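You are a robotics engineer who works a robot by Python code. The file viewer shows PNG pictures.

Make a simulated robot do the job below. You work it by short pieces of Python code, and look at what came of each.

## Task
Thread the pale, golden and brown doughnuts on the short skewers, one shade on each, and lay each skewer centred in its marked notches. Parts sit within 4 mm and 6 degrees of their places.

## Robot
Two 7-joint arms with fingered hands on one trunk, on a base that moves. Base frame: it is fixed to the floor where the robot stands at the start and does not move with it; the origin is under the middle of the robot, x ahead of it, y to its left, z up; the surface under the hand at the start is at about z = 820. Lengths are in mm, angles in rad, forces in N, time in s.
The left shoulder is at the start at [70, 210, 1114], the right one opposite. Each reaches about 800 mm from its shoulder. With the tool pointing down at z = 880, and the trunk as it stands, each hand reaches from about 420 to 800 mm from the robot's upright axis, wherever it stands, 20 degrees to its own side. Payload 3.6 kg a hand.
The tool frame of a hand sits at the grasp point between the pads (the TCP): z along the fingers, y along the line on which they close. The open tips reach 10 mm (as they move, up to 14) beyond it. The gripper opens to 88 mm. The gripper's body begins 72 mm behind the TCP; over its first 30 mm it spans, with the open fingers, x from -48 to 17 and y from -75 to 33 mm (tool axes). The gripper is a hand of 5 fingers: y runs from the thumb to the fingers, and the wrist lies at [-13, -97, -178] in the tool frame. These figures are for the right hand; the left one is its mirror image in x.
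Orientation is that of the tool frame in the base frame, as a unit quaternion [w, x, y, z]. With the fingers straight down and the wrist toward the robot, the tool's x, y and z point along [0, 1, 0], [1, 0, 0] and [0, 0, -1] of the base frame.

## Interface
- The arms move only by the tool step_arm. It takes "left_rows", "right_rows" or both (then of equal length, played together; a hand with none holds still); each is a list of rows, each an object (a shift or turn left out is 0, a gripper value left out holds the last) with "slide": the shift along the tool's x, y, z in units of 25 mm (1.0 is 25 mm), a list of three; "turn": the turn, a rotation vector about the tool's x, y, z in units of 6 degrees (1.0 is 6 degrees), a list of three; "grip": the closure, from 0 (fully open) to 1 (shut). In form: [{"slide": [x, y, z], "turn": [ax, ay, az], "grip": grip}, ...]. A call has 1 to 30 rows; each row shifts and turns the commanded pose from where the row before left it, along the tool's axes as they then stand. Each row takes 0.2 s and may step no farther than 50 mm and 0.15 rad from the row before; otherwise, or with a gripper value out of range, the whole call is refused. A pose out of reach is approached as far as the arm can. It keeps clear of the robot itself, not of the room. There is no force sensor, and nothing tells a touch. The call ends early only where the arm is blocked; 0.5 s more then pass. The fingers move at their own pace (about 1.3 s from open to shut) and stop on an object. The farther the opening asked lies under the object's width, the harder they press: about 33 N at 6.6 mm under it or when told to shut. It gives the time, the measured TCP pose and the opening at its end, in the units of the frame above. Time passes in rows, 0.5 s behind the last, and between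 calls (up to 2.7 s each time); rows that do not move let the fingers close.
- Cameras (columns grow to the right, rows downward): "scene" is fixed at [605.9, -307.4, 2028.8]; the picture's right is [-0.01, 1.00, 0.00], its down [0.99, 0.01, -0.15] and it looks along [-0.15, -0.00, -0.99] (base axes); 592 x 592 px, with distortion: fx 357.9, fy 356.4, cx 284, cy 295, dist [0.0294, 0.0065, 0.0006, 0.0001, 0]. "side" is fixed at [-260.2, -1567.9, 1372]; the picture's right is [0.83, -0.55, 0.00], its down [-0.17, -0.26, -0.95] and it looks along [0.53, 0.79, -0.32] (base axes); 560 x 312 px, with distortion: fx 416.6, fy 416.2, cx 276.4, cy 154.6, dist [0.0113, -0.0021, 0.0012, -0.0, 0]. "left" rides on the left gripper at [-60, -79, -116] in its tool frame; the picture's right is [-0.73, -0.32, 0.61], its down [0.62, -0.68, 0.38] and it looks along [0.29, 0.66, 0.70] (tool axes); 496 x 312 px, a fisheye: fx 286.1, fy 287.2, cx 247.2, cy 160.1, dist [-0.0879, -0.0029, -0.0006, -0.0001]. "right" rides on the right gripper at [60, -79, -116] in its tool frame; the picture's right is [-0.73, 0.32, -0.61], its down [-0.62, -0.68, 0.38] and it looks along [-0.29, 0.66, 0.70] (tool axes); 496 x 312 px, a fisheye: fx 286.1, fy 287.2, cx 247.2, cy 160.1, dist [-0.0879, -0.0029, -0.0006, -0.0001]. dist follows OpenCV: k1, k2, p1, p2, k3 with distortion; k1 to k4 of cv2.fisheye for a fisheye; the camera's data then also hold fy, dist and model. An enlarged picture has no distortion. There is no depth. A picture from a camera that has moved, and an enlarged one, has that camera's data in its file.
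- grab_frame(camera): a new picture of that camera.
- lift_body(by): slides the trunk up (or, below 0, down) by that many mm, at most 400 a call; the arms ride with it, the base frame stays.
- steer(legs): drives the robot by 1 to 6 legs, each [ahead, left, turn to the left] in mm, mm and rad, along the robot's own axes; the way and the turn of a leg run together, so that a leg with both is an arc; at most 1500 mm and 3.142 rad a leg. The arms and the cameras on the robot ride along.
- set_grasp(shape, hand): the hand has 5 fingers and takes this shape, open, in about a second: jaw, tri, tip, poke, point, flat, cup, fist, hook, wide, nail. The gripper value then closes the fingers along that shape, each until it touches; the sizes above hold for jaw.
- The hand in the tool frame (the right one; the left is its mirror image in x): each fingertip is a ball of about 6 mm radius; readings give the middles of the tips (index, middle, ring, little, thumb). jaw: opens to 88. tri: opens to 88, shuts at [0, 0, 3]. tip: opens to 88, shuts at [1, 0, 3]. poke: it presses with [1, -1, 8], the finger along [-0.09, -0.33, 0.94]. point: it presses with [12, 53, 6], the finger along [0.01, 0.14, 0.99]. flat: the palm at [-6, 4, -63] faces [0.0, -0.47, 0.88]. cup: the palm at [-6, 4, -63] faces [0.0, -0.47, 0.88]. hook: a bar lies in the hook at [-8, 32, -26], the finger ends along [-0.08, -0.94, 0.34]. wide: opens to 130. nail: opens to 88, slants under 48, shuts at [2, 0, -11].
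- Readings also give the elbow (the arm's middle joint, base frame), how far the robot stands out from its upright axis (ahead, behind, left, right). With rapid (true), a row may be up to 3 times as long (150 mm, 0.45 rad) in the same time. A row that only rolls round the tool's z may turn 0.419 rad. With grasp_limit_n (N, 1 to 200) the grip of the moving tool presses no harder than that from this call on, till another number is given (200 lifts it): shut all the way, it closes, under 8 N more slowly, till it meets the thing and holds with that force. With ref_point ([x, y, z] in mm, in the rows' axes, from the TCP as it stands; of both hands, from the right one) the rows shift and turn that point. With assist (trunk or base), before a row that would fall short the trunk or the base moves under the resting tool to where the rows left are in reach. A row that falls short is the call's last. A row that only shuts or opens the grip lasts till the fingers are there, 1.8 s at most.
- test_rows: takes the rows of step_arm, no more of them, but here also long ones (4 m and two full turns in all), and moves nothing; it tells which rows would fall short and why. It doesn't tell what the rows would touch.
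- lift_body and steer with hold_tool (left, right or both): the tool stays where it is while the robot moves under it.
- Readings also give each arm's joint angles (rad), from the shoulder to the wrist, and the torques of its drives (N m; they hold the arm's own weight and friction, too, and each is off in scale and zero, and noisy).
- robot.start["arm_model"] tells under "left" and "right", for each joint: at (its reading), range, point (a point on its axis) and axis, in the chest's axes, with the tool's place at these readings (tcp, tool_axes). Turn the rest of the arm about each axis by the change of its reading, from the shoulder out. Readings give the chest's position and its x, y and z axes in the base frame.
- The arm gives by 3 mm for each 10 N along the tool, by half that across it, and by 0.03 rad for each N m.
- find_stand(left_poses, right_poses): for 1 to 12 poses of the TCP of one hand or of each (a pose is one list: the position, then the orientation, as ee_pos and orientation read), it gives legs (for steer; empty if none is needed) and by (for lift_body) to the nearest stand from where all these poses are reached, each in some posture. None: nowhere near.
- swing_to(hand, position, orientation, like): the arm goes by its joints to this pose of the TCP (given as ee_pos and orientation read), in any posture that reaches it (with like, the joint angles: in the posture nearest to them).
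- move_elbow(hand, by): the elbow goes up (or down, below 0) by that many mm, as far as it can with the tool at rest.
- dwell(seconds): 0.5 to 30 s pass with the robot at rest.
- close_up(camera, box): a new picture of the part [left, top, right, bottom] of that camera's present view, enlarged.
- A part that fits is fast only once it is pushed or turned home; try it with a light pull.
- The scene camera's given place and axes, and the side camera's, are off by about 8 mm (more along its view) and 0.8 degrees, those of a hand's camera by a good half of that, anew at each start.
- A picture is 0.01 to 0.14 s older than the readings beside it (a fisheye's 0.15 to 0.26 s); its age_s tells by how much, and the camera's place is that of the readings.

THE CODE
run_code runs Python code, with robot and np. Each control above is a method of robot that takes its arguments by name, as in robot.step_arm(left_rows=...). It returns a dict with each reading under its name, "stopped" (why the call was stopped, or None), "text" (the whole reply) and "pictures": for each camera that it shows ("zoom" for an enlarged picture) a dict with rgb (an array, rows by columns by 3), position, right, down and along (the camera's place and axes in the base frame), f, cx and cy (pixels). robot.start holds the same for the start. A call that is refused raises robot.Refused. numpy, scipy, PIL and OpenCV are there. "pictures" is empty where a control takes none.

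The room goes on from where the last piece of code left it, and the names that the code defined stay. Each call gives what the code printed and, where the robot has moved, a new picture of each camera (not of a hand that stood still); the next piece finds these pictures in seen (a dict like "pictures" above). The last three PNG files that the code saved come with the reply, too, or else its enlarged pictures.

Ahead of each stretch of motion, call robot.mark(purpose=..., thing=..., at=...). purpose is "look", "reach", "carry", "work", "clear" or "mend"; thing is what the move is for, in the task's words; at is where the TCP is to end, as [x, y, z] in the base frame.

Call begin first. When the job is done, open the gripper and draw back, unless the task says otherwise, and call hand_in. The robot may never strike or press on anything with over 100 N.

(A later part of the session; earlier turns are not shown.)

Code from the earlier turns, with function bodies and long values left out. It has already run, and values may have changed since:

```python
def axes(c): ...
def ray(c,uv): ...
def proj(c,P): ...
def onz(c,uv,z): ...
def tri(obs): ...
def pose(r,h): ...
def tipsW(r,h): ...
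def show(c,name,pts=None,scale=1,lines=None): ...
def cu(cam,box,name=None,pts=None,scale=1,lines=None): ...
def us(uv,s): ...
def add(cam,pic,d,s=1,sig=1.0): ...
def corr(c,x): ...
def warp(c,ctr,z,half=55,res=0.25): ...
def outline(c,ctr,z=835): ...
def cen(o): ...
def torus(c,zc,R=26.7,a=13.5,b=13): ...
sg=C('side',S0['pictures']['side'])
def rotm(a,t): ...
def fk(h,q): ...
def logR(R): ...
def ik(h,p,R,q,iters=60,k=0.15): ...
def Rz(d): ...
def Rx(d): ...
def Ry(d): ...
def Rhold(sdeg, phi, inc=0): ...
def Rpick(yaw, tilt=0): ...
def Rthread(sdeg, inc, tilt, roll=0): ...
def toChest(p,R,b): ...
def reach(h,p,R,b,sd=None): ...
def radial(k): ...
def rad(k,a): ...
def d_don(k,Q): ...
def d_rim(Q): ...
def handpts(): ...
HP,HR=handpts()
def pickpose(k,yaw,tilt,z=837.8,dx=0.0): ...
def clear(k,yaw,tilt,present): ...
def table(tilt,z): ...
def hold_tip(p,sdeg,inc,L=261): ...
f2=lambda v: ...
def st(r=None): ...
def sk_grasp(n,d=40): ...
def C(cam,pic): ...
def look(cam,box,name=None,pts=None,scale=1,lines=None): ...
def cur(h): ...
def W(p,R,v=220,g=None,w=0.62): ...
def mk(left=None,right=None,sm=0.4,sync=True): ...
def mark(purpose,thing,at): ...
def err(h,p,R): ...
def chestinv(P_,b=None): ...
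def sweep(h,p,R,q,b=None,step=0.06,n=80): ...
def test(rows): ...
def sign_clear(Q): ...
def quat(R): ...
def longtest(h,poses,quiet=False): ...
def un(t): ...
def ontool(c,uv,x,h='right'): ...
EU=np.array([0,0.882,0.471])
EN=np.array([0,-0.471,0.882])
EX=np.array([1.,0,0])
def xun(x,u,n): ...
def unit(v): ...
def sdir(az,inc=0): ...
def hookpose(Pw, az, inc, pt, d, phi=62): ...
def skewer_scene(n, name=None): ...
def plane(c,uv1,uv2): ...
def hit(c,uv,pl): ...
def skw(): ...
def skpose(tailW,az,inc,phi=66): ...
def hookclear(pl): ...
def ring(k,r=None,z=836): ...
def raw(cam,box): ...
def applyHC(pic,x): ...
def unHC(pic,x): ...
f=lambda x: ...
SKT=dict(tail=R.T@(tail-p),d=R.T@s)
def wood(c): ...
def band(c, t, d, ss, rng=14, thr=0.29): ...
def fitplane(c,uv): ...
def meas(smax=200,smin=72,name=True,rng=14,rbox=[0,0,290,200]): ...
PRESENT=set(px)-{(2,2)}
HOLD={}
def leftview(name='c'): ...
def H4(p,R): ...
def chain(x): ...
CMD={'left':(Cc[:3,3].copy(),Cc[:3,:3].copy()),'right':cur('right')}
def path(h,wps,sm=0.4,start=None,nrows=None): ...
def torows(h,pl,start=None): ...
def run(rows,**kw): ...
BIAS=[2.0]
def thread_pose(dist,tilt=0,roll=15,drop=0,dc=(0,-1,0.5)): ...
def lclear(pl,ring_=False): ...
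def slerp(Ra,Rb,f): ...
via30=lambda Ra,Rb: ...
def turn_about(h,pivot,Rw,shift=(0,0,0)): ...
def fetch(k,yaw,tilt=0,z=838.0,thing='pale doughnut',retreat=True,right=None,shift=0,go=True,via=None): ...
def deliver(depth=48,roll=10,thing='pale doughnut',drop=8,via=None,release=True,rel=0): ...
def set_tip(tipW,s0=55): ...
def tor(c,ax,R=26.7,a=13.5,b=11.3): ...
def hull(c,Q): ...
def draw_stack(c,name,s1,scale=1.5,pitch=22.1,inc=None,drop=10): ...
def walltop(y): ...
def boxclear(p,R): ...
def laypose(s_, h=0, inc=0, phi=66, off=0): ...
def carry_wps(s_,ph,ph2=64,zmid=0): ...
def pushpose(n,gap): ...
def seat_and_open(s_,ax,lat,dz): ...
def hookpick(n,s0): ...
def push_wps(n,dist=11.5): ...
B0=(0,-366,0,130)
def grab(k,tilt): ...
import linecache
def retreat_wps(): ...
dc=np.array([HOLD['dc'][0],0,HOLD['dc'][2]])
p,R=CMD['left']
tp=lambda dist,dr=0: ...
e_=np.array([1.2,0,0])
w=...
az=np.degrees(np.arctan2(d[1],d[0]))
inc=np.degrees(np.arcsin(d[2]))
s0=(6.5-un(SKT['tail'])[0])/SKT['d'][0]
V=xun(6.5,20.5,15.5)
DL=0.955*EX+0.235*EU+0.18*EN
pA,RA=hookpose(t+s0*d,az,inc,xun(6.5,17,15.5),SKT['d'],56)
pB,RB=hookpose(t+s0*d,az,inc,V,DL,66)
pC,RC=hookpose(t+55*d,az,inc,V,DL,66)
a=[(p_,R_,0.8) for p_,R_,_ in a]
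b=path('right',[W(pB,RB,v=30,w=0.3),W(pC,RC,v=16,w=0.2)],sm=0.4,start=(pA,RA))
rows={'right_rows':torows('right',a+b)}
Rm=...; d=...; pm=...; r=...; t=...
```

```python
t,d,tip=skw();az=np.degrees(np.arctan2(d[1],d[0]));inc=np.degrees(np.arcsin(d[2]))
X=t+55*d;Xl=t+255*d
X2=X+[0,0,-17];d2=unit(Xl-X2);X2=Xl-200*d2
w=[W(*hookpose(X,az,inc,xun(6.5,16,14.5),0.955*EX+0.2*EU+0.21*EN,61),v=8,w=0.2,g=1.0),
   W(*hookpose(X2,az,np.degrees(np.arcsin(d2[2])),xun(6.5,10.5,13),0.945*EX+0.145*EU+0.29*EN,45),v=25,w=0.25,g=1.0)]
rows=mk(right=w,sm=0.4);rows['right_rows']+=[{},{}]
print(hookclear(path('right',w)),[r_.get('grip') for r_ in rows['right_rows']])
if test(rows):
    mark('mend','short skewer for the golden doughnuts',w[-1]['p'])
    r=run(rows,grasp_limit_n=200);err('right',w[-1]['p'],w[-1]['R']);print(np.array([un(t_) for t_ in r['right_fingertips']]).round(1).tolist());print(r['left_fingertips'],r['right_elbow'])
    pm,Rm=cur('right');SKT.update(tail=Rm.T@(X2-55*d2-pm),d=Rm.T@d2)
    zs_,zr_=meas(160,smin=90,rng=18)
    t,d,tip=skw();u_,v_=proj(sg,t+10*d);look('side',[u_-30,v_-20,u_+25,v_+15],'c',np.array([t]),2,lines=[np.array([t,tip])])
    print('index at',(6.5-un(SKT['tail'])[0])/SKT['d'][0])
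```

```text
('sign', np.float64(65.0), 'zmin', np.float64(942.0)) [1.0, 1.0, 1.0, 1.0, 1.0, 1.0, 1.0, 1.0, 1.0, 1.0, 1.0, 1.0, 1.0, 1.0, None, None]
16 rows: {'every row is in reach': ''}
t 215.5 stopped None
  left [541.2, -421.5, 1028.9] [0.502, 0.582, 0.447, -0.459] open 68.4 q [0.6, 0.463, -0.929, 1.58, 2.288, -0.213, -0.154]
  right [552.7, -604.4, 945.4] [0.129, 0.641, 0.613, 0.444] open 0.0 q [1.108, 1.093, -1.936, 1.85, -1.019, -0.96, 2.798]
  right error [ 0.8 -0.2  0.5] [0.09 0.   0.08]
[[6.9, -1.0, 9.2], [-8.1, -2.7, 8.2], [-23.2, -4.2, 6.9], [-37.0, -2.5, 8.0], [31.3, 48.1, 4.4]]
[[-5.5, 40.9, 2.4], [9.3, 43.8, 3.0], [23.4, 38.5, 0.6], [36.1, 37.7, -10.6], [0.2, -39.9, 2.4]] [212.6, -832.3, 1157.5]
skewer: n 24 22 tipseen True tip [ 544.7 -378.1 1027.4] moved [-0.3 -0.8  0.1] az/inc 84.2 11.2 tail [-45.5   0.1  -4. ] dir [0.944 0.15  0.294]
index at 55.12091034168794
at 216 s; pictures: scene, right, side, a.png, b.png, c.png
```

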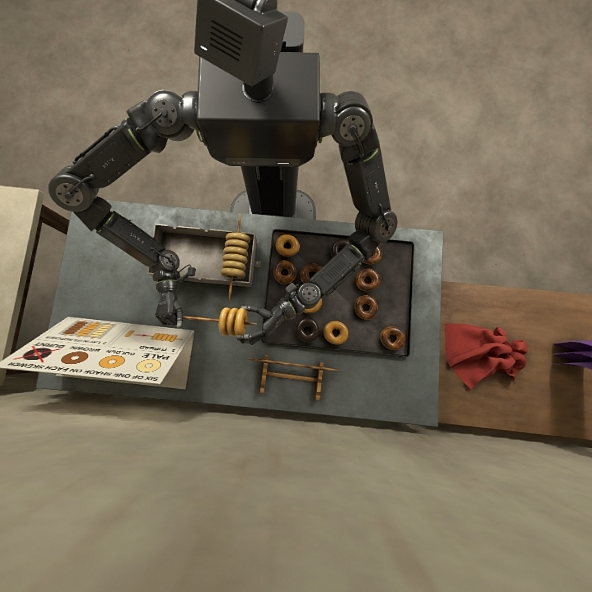

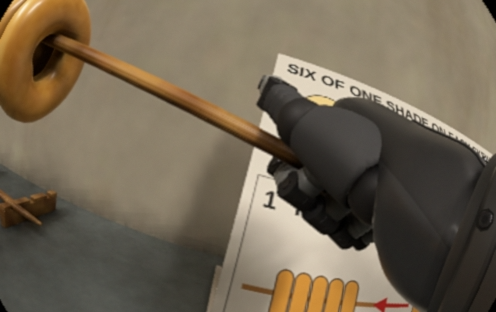

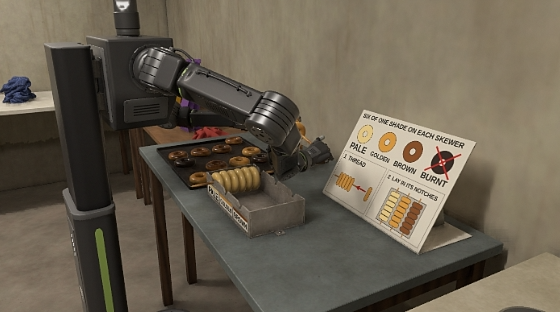

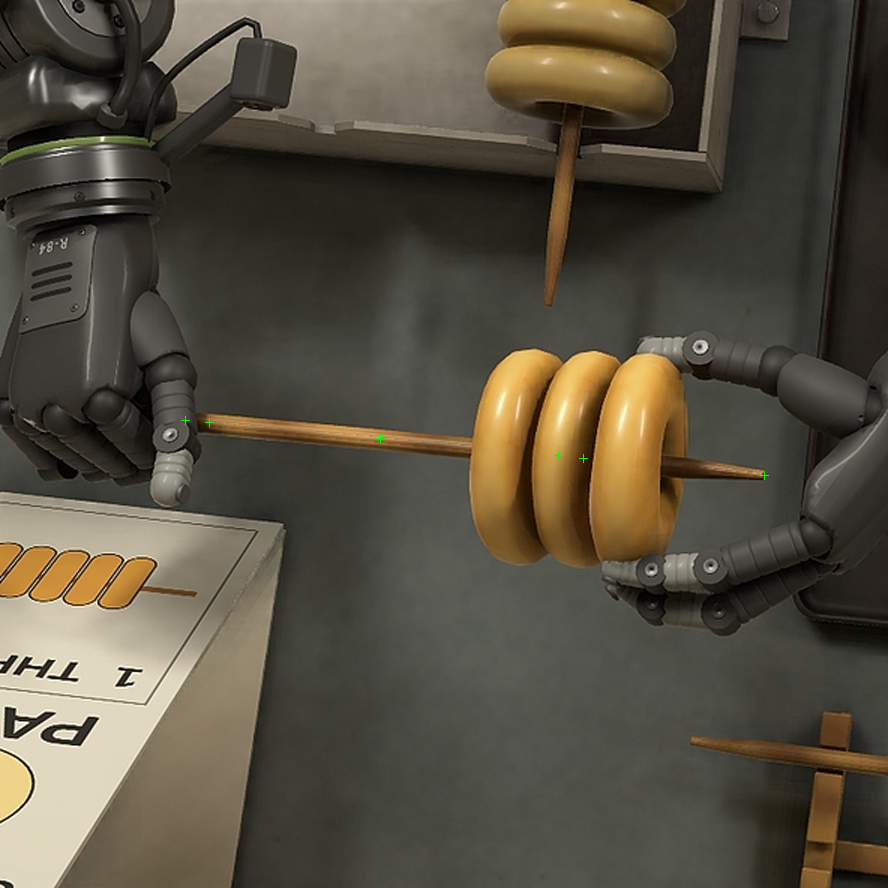

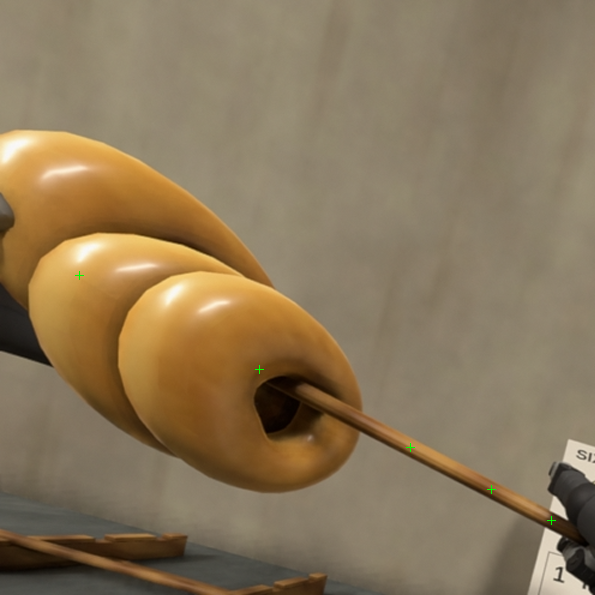

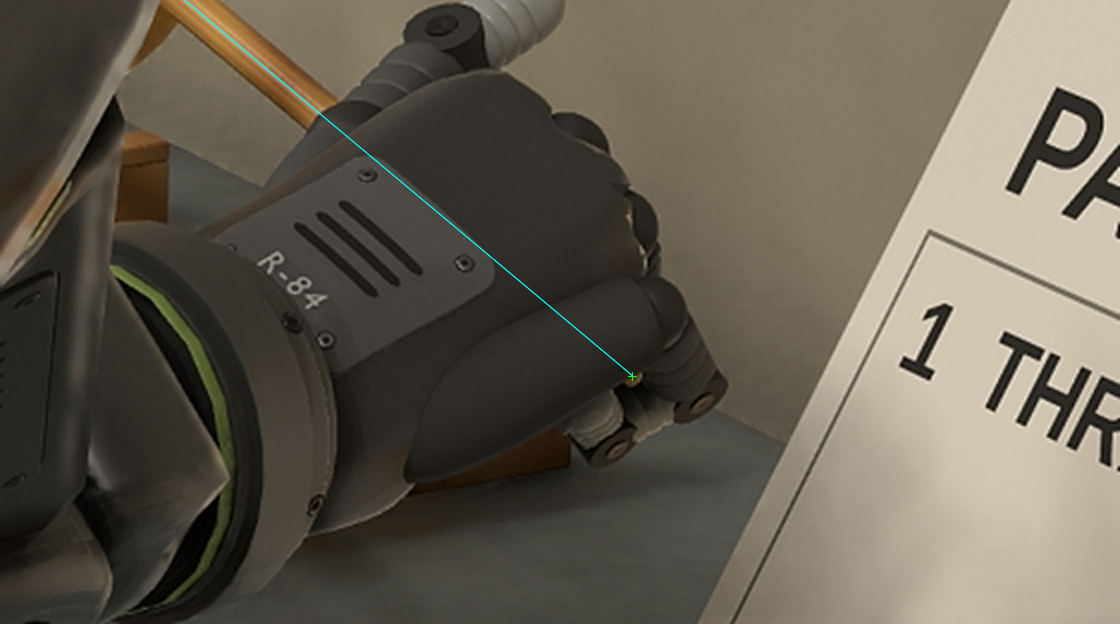

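```python
t,d,tip=skw();p,R=CMD['left'];dn=unit(np.array([0,0,-1.])+d*d[2])
print('now',(cur('left')[0]-tip)@d,(cur('left')[0]-tip)@dn)
pe=p+dn*22-d*1.5
rows=mk(left=[W(pe,R,v=35)],sm=0.3);rows['left_rows']+=[{},{'grip':0.0}]
if test(rows):
    mark('carry','golden doughnut',pe)
    r=run(rows,grasp_limit_n=10);print(np.array([un(t_) for t_ in r['right_fingertips']]).round(1).tolist())
    zs_,zr_=meas(160,smin=90,rng=18);leftview()
```

```text
now -42.43951616034906 -9.892163445094337
7 rows: {'every row is in reach': ''}
t 221.8 stopped None
  left [540.6, -418.2, 1006.9] [0.502, 0.582, 0.447, -0.459] open 82.1 q [0.546, 0.426, -0.878, 1.525, 2.33, -0.271, -0.258]
  right [552.7, -604.5, 945.2] [0.13, 0.64, 0.614, 0.443] open 0.0 q [1.11, 1.094, -1.936, 1.852, -1.016, -0.96, 2.791]
[[6.9, -1.0, 9.2], [-7.8, -3.7, 8.0], [-22.7, -7.5, 4.2], [-36.9, -4.5, 5.4], [32.9, 47.1, 4.5]]
skewer: n 24 22 tipseen True tip [ 543.  -375.6 1015.6] moved [ -1.3   2.3 -10.8] az/inc 84.6 8.6 tail [-44.9   0.3  -5.2] dir [0.935 0.132 0.33 ]
at 222 s; pictures: scene, left, side, a.png, b.png, c.png
```

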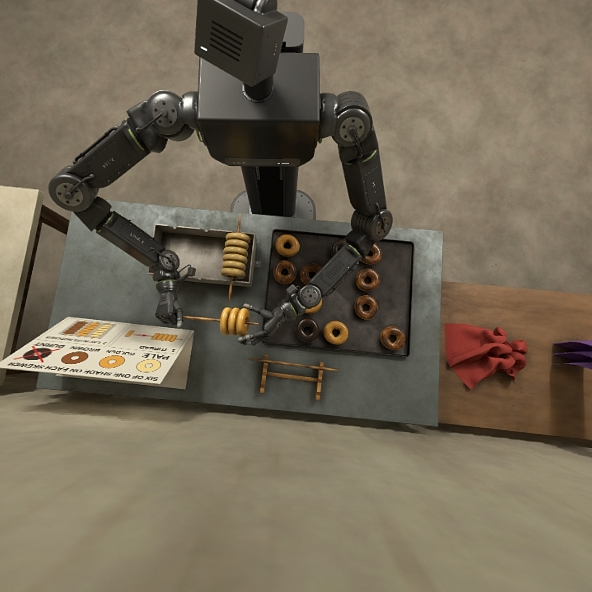

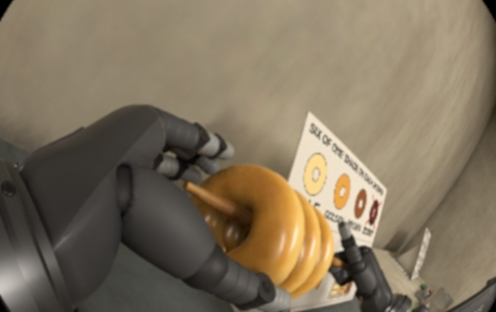

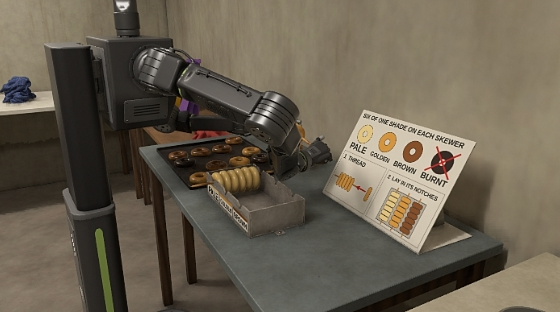

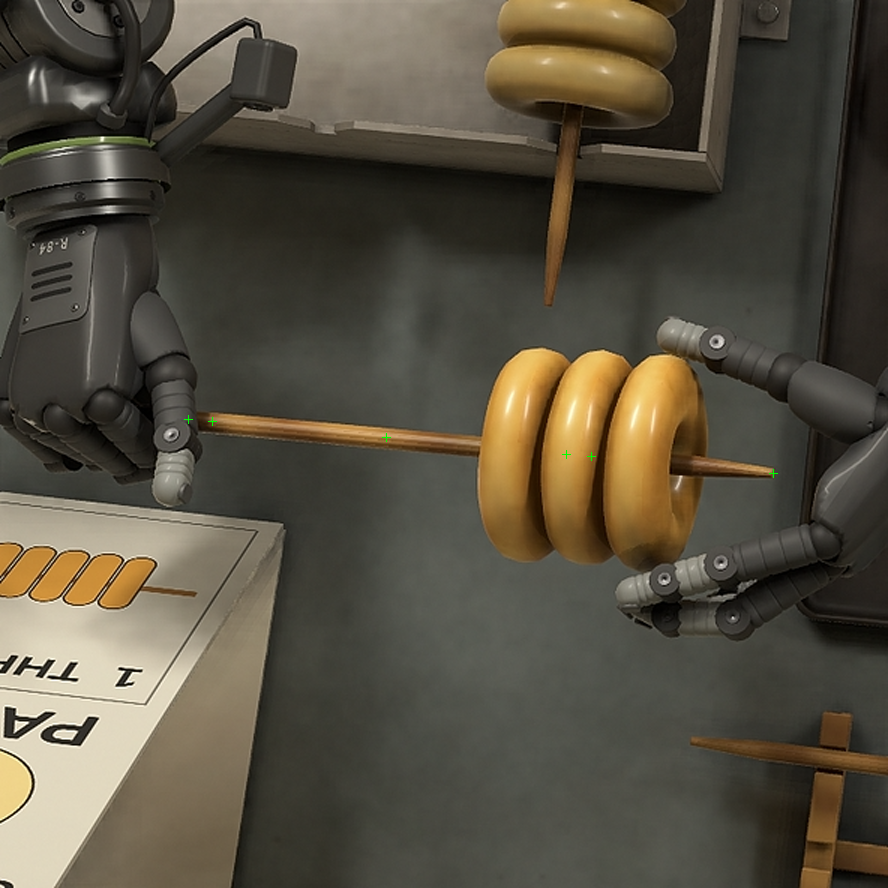

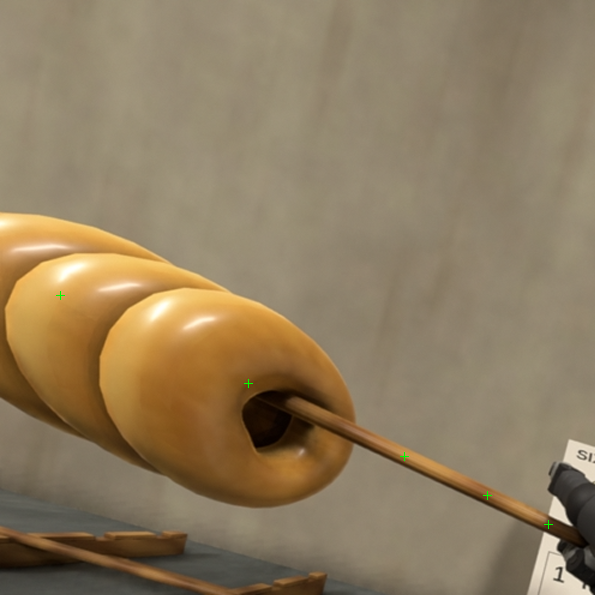

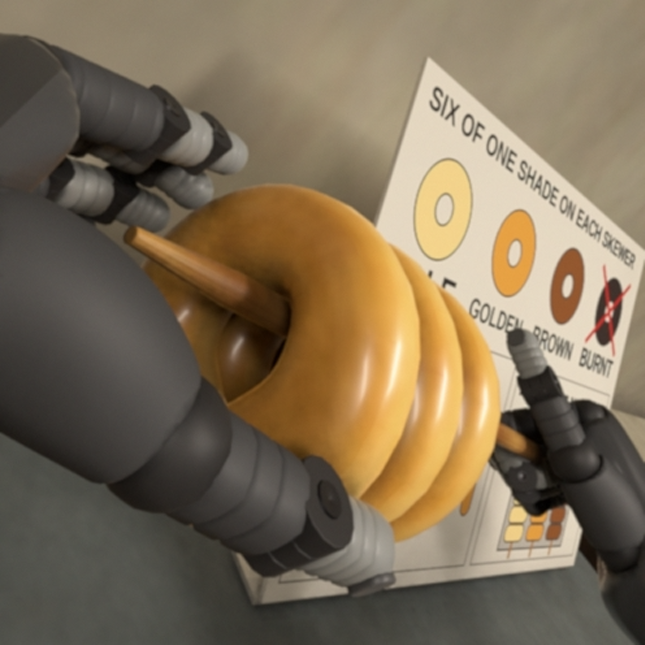

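```python
def preview(k,yaw,tilt=0,z=838,shift=0,via=None):
    pk,Rk=pickpose(k,yaw,tilt,z);pk=pk+shift*Rz(yaw)[:,0];Q=pk+HP@Rk.T
    print(k,'own',round((d_don(k,Q)-HR).min(),1),'others',round(min([(d_don(j,Q)-HR).min() for j in PRESENT if j!=k]+[99]),1),'rim',round((d_rim(Q)-HR).min(),1))
for y,s_ in((-58,-1.5),(-60,-1.2),(-60,-2),(-62,-2)): preview((0,0),y,shift=s_)
fetch((0,0),-60,shift=-1.5,go=False)
fetch((0,0),-60,shift=-1.5,go=False,via=lambda Ra,Rb:W([440,-290,975],slerp(Ra,Rb,0.45),w=0.7))
```

```text
(0, 0) own 2.2 others 2.6 rim 5.3
(0, 0) own 2.5 others 3.4 rim 4.2
(0, 0) own 1.7 others 3.4 rim 4.9
(0, 0) own 1.6 others 4.3 rim 4.1
clearance own/others/rim [3.7 3.1 3.2] skewer [2, 8, 37, 45, 24, 21, 43, 43, 59, 82, 103, 125, 149, 173, 194, 209, 218, 224, 225]
22 rows: {'every row is in reach': ''}
clearance own/others/rim [3.7 3.1 3.2] skewer [2, 8, 38, 49, 36, 33, 46, 66, 74, 86, 106, 125, 148, 172, 193, 209, 218, 224, 225]
22 rows: {'every row is in reach': ''}
at 222 s; pictures: scene, side
```

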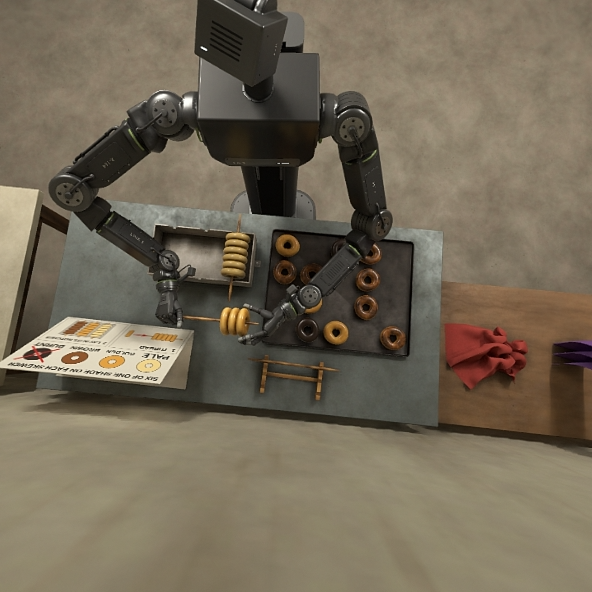

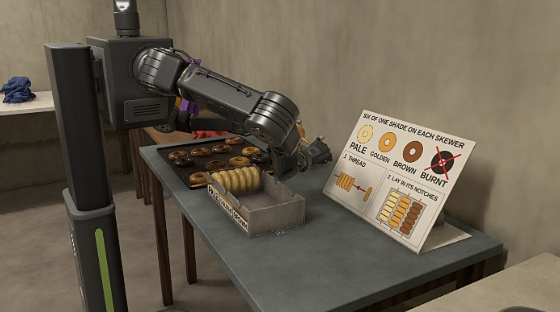

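```python
r=fetch((0,0),-60,shift=-1.0,z=838.6,thing='golden doughnut',via=lambda Ra,Rb:W([440,-290,975],slerp(Ra,Rb,0.45),w=0.7))
if r: zs_,zr_=meas(160,90,rng=18);leftview()
```

```text
clearance own/others/rim [3.7 3.1 3.2] skewer [2, 8, 38, 49, 36, 33, 46, 66, 74, 86, 106, 124, 147, 171, 193, 208, 217, 223, 225]
22 rows: {'every row is in reach': ''}
t 227.1 stopped None
  left [259.7, -292.1, 837.3] [0.002, 0.966, 0.258, 0.001] open 71.0 q [0.478, 0.953, -1.456, 2.375, 0.272, -0.888, 0.506]
  right [552.8, -604.3, 945.2] [0.131, 0.64, 0.614, 0.442] open 0.0 q [1.11, 1.093, -1.936, 1.85, -1.016, -0.958, 2.791]
  left error [-0.4 -0.5 -1.3] [-0.19 -0.17 -0.09]
 tips [[-5.6, 43.9, 2.6], [9.4, 42.9, 3.9], [23.0, 38.3, 0.1], [34.8, 35.1, -10.4], [-0.4, -40.2, 2.9]]
 right tips [[6.9, -1.0, 9.2], [-7.8, -3.7, 8.0], [-22.7, -7.5, 4.2], [-36.9, -4.5, 5.4], [32.9, 47.1, 4.5]]
 dc [0.623 0.808 1.304]
skewer: n 24 22 tipseen True tip [ 543.1 -375.3 1015.4] moved [-0.3 -0.   0.4] az/inc 84.6 8.6 tail [-45.    0.3  -5. ] dir [0.935 0.132 0.328]
at 227 s; pictures: scene, left, side, a.png, b.png, c.png
```

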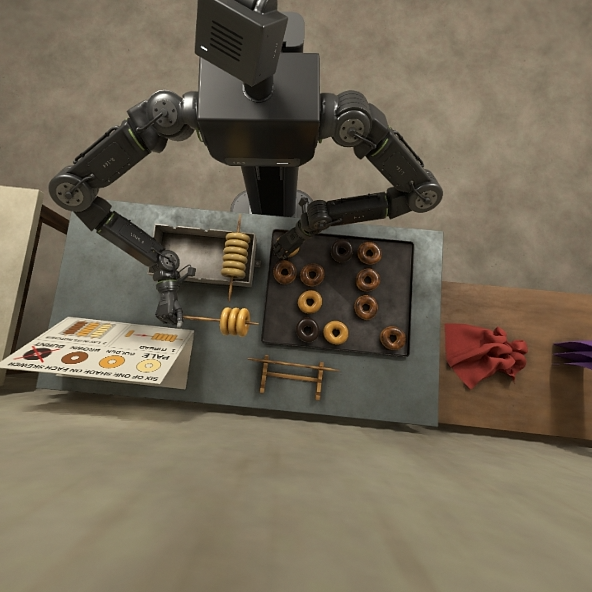

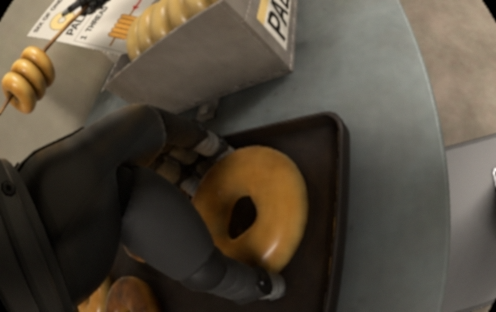

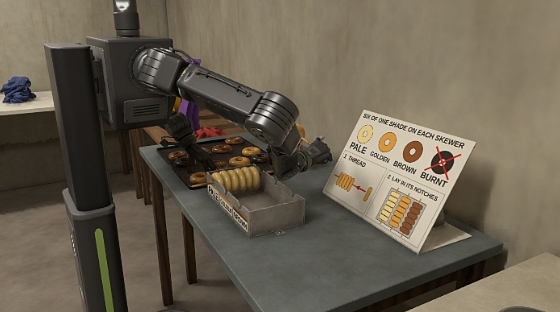

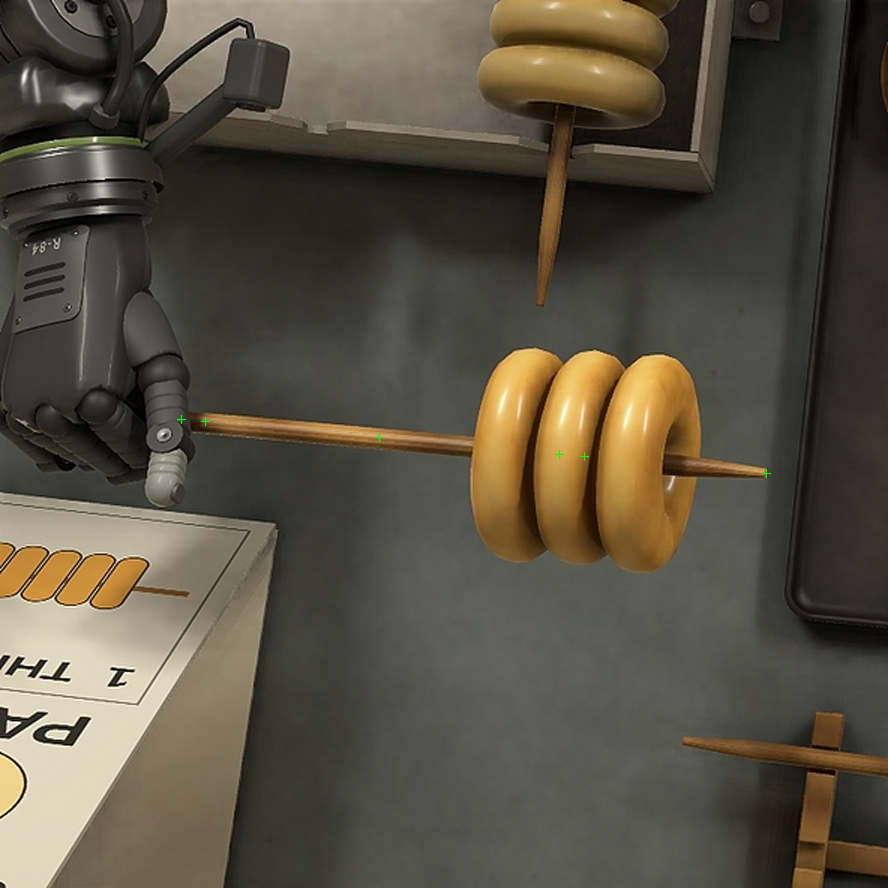

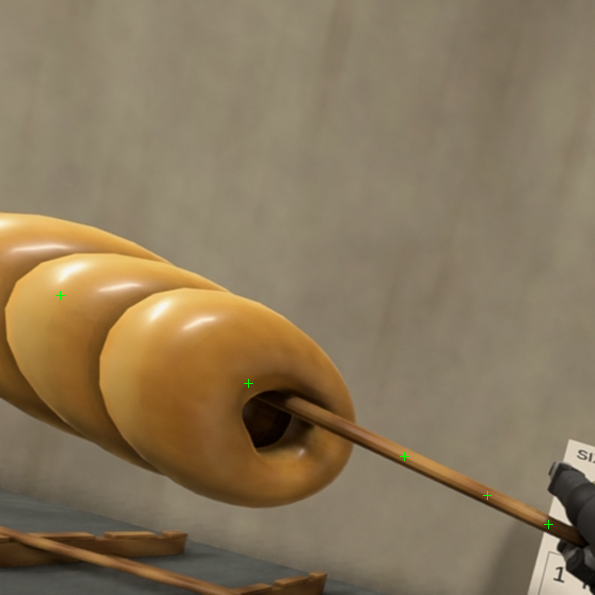

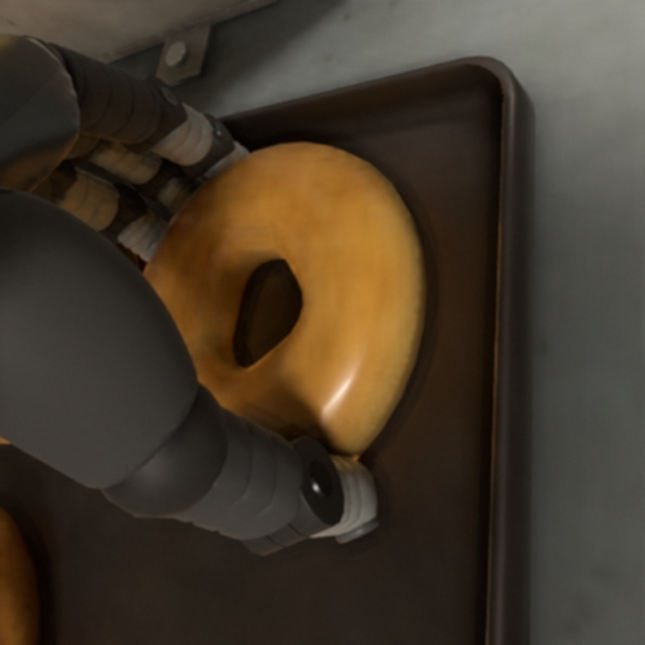

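```python
def dprev(via=None,depth=48,roll=10,drop=8,rel=0):
    dc=np.array([HOLD['dc'][0],0,HOLD['dc'][2]]);tl=HOLD['tilt']+rel
    p,R=CMD['left'];tp=lambda dist,dr=0:thread_pose(dist,tl,roll,dr,dc)
    w=[W(p+[0,0,42],R,v=160)]
    if via is not None: w.append(W(via,slerp(R,tp(72)[1],0.5),w=0.7))
    w+=[W(*tp(70),v=230,w=0.7)]
    return min(lclear(path('left',w),True))
print(dprev(),dprev([420,-285,955]))
via=None if dprev()>35 else [420,-285,955]
r=deliver(depth=48,roll=10,thing='golden doughnut',drop=8,via=via)
if r: zs_,zr_=meas(135,90,rng=18);leftview()
```

```text
52 57
skewer [221, 210, 191, 170, 144, 122, 105, 83, 69, 67, 52, 53, 61, 65, 53, 42, 25, 9, 0, 0, 0]
23 rows: {'every row is in reach': ''}
t 232.9 stopped None
  left [538.8, -419.1, 1001.5] [0.479, 0.602, 0.461, -0.443] open 87.7 q [0.623, 0.48, -0.99, 1.545, 2.311, -0.209, -0.204]
  right [553.0, -604.5, 944.9] [0.131, 0.64, 0.614, 0.442] open 0.0 q [1.11, 1.093, -1.936, 1.85, -1.018, -0.958, 2.789]
  left error [-1.1  1.2  0.7] [-0.02  0.21  0.15]
 right tips [[6.9, -1.0, 9.2], [-7.8, -3.7, 8.0], [-22.7, -7.5, 4.2], [-36.9, -4.5, 5.4], [32.9, 47.1, 4.5]]
skewer: n 15 14 tipseen True tip [ 543.1 -375.3 1013.8] moved [-0.2  0.2 -1.3] az/inc 84.6 8.4 tail [-45.    0.2  -5. ] dir [0.934 0.13  0.332]
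at 233 s; pictures: scene, left, side, a.png, b.png, c.png
```

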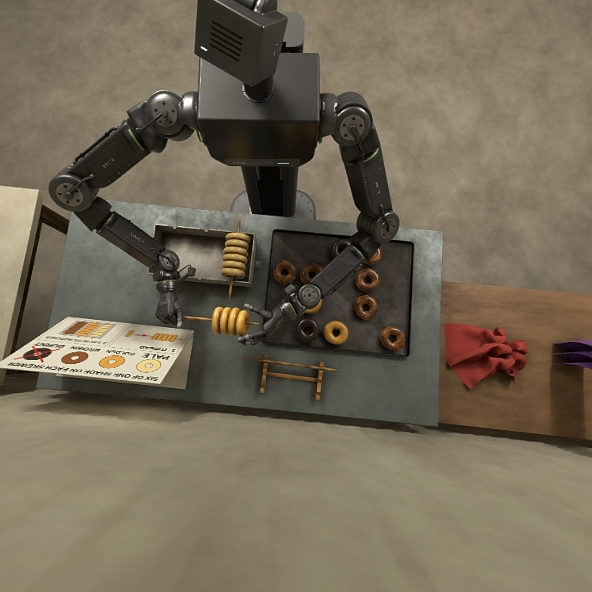

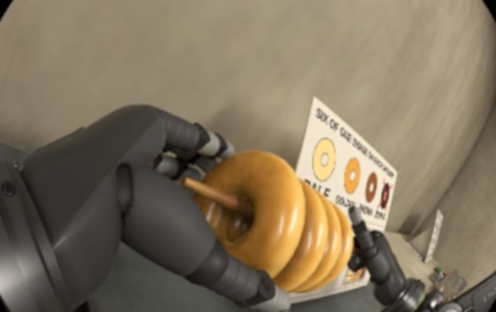

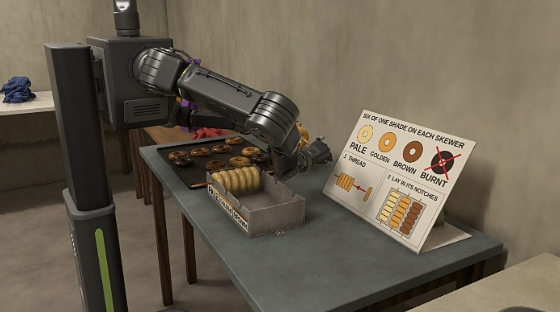

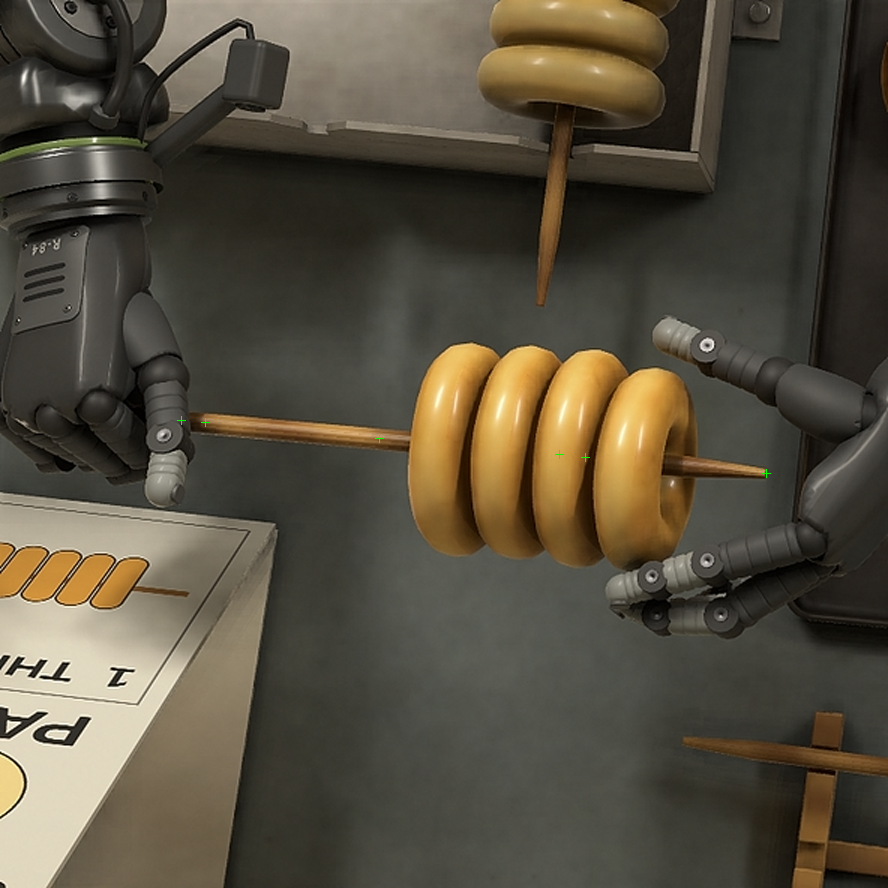

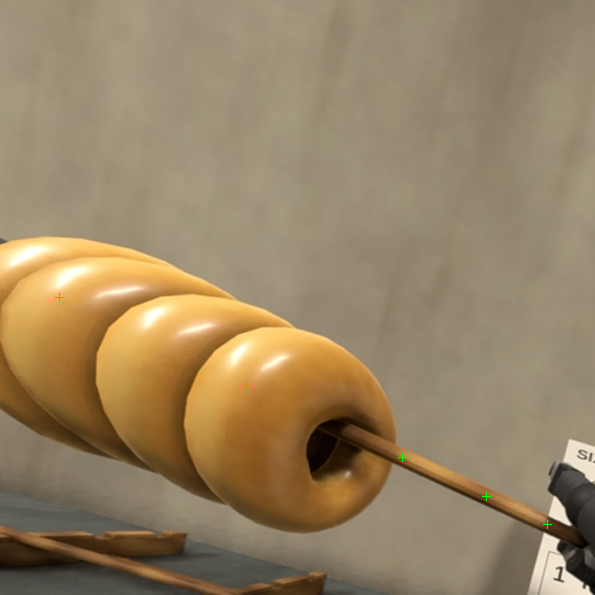

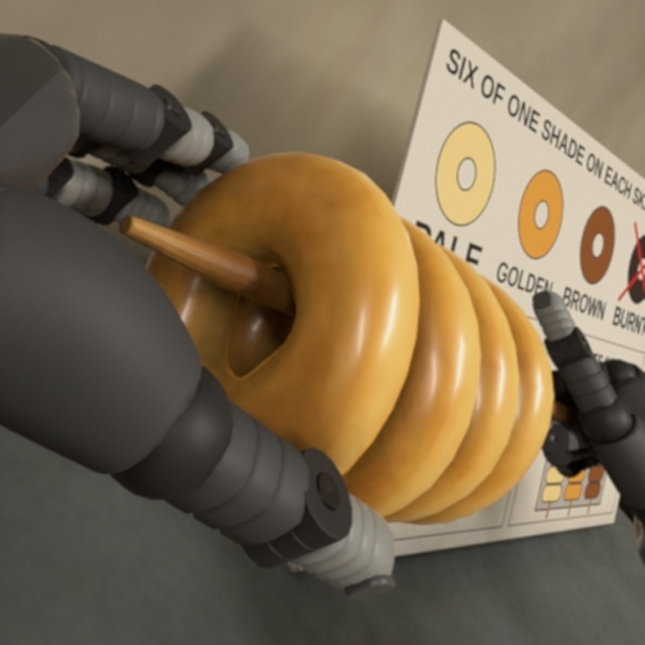

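```python
RLAT=[3.0]
def retreat_wps():
    t,d,tip=skw();p,R=CMD['left'];dn=unit(np.array([0,0,-1.])+d*d[2]);lat=unit(np.cross(d,[0,0,1]))
    s_=(p-tip)@d;c=p+lat*np.clip(RLAT[0]-(cur('left')[0]-tip)@lat,-4,4)
    return [W(c+3*d,R,v=35),W(c+d*(28-s_),R,v=170)]
print(retreat_wps()[0]['p']-CMD['left'][0])
for y,s_ in((-64,-1),(-70,-1),(-70,-2),(-76,-1)): preview((3,2),y,shift=s_)
r=fetch((3,2),-70,shift=-1.2,thing='golden doughnut')
if r: zs_,zr_=meas(135,90,rng=18);leftview()
```

```text
[3.4   2.659 0.436]
(3, 2) own 2.2 others 6.5 rim 1.4
(3, 2) own 1.9 others 3.0 rim 4.8
(3, 2) own 0.9 others 3.8 rim 5.2
(3, 2) own 1.6 others 0.3 rim 8.6
clearance own/others/rim [2.9 2.3 4.3] skewer [3, 2, 28, 53, 66, 72, 80, 91, 102, 116, 131, 147, 165, 179, 194, 210, 224, 232, 236, 238]
23 rows: {'every row is in reach': ''}
t 238.6 stopped None
  left [557.6, -127.6, 836.3] [-0.001, 0.985, 0.172, 0.0] open 70.9 q [0.888, 0.759, -1.154, 1.161, 1.758, -0.946, -1.136]
  right [553.0, -604.3, 945.0] [0.131, 0.64, 0.614, 0.442] open 0.0 q [1.108, 1.093, -1.937, 1.848, -1.019, -0.96, 2.793]
  left error [-1.2  1.1 -1.7] [ 0.11  0.02 -0.19]
 tips [[-6.0, 42.3, 2.8], [10.4, 43.1, 3.0], [22.4, 37.3, -0.5], [36.6, 38.4, -11.0], [0.1, -40.5, 2.8]]
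 right tips [[6.9, -1.0, 9.2], [-7.8, -3.7, 8.0], [-22.7, -7.5, 4.2], [-36.9, -4.5, 5.4], [32.9, 47.1, 4.5]]
 dc [0.737 2.584 0.295]
skewer: n 15 14 tipseen True tip [ 542.9 -374.9 1013.2] moved [-0.2  0.1 -0.6] az/inc 84.6 8.2 tail [-44.9   0.4  -5.2] dir [0.934 0.128 0.335]
at 239 s; pictures: scene, left, side, a.png, b.png, c.png
```

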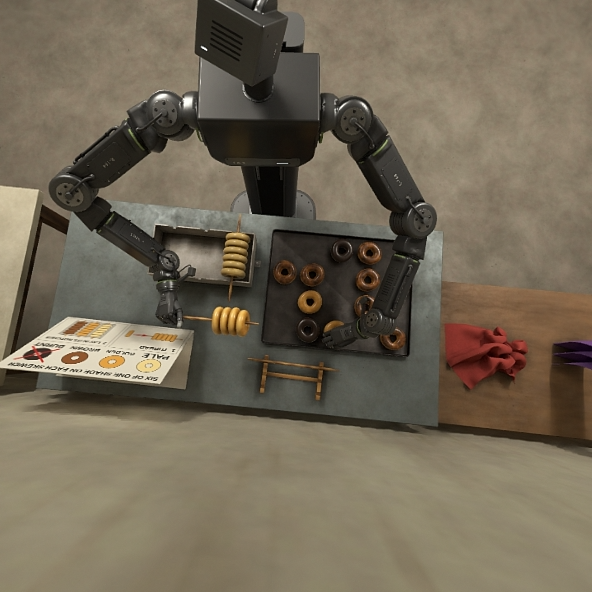

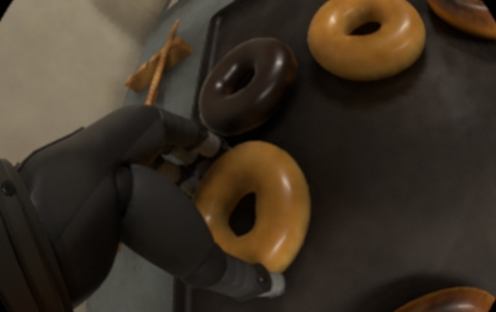

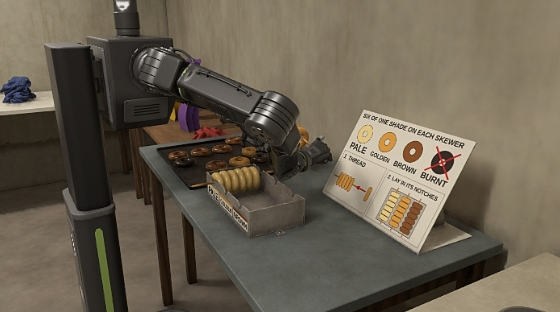

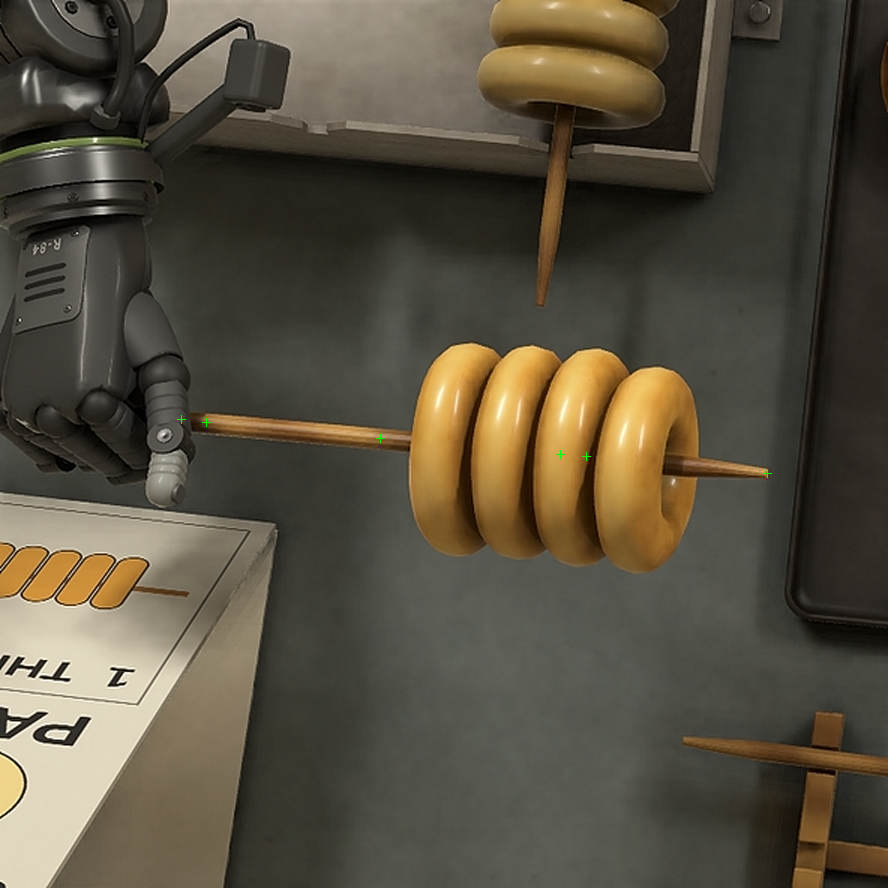

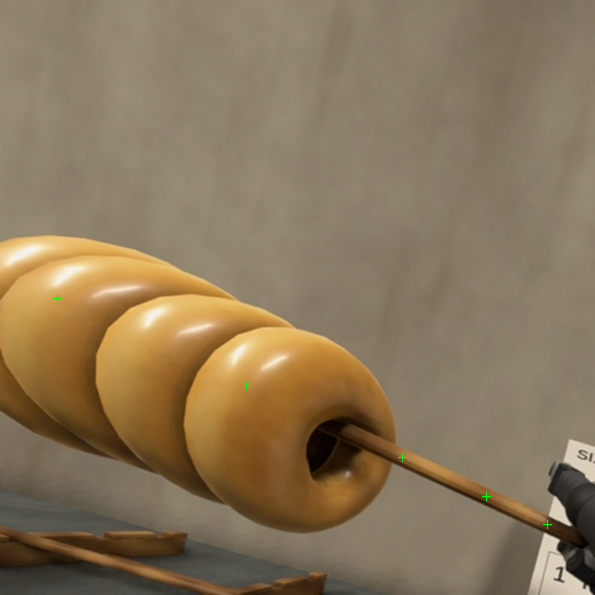

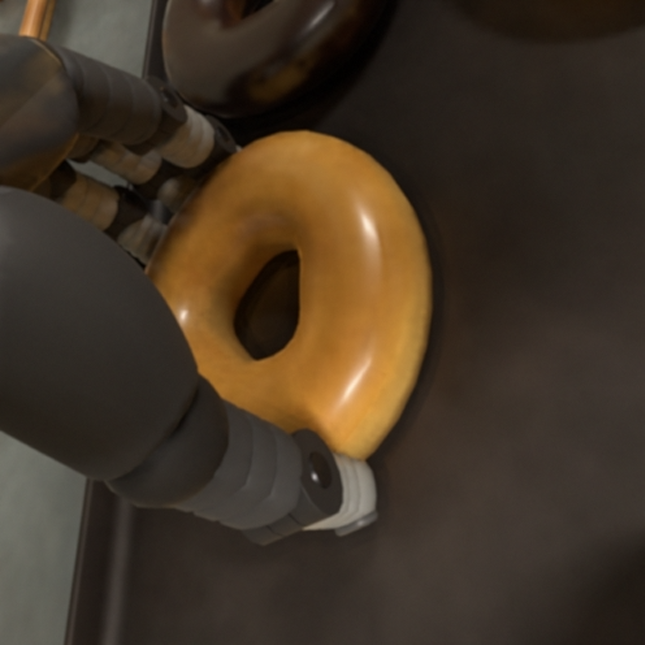

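```python
print(dprev());RLAT[0]=1.5
r=deliver(depth=48,roll=10,thing='golden doughnut',drop=8)
if r: zs_,zr_=meas(118,85,rng=18);leftview()
for y in (-76,-82,-88,-94): preview((2,1),y,15,839);print(round(float(reach('left',*pickpose((2,1),y,15,839),B0)[0]),2))
```

```text
75
skewer [235, 227, 212, 197, 184, 171, 155, 137, 121, 107, 96, 86, 79, 75, 67, 51, 41, 23, 8, 0, 0, 0]
24 rows: {'every row is in reach': ''}
t 248.3 stopped None
  left [539.1, -420.9, 997.7] [0.479, 0.601, 0.459, -0.445] open 80.6 q [0.604, 0.464, -0.967, 1.538, 2.279, -0.225, -0.188]
  right [553.0, -604.6, 944.9] [0.132, 0.64, 0.614, 0.442] open 0.0 q [1.11, 1.093, -1.937, 1.85, -1.018, -0.96, 2.789]
  left error [-0.4  0.2 -1.2] [ 0.21  0.24 -0.08]
 right tips [[6.9, -1.0, 9.2], [-7.8, -3.7, 8.0], [-22.7, -7.5, 4.2], [-36.9, -4.5, 5.4], [32.9, 47.1, 4.5]]
skewer: n 11 10 tipseen True tip [ 542.7 -375.  1012. ] moved [-0.4  0.1 -0.9] az/inc 84.7 8.0 tail [-45.    0.5  -5.1] dir [0.933 0.126 0.336]
(2, 1) own 2.3 others 7.4 rim 85.5
0.55
(2, 1) own 2.6 others 13.3 rim 89.0
0.47
(2, 1) own 2.8 others 19.5 rim 91.3
0.39
(2, 1) own 3.0 others 25.8 rim 90.1
0.32
at 249 s; pictures: scene, left, side, a.png, b.png, c.png
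```

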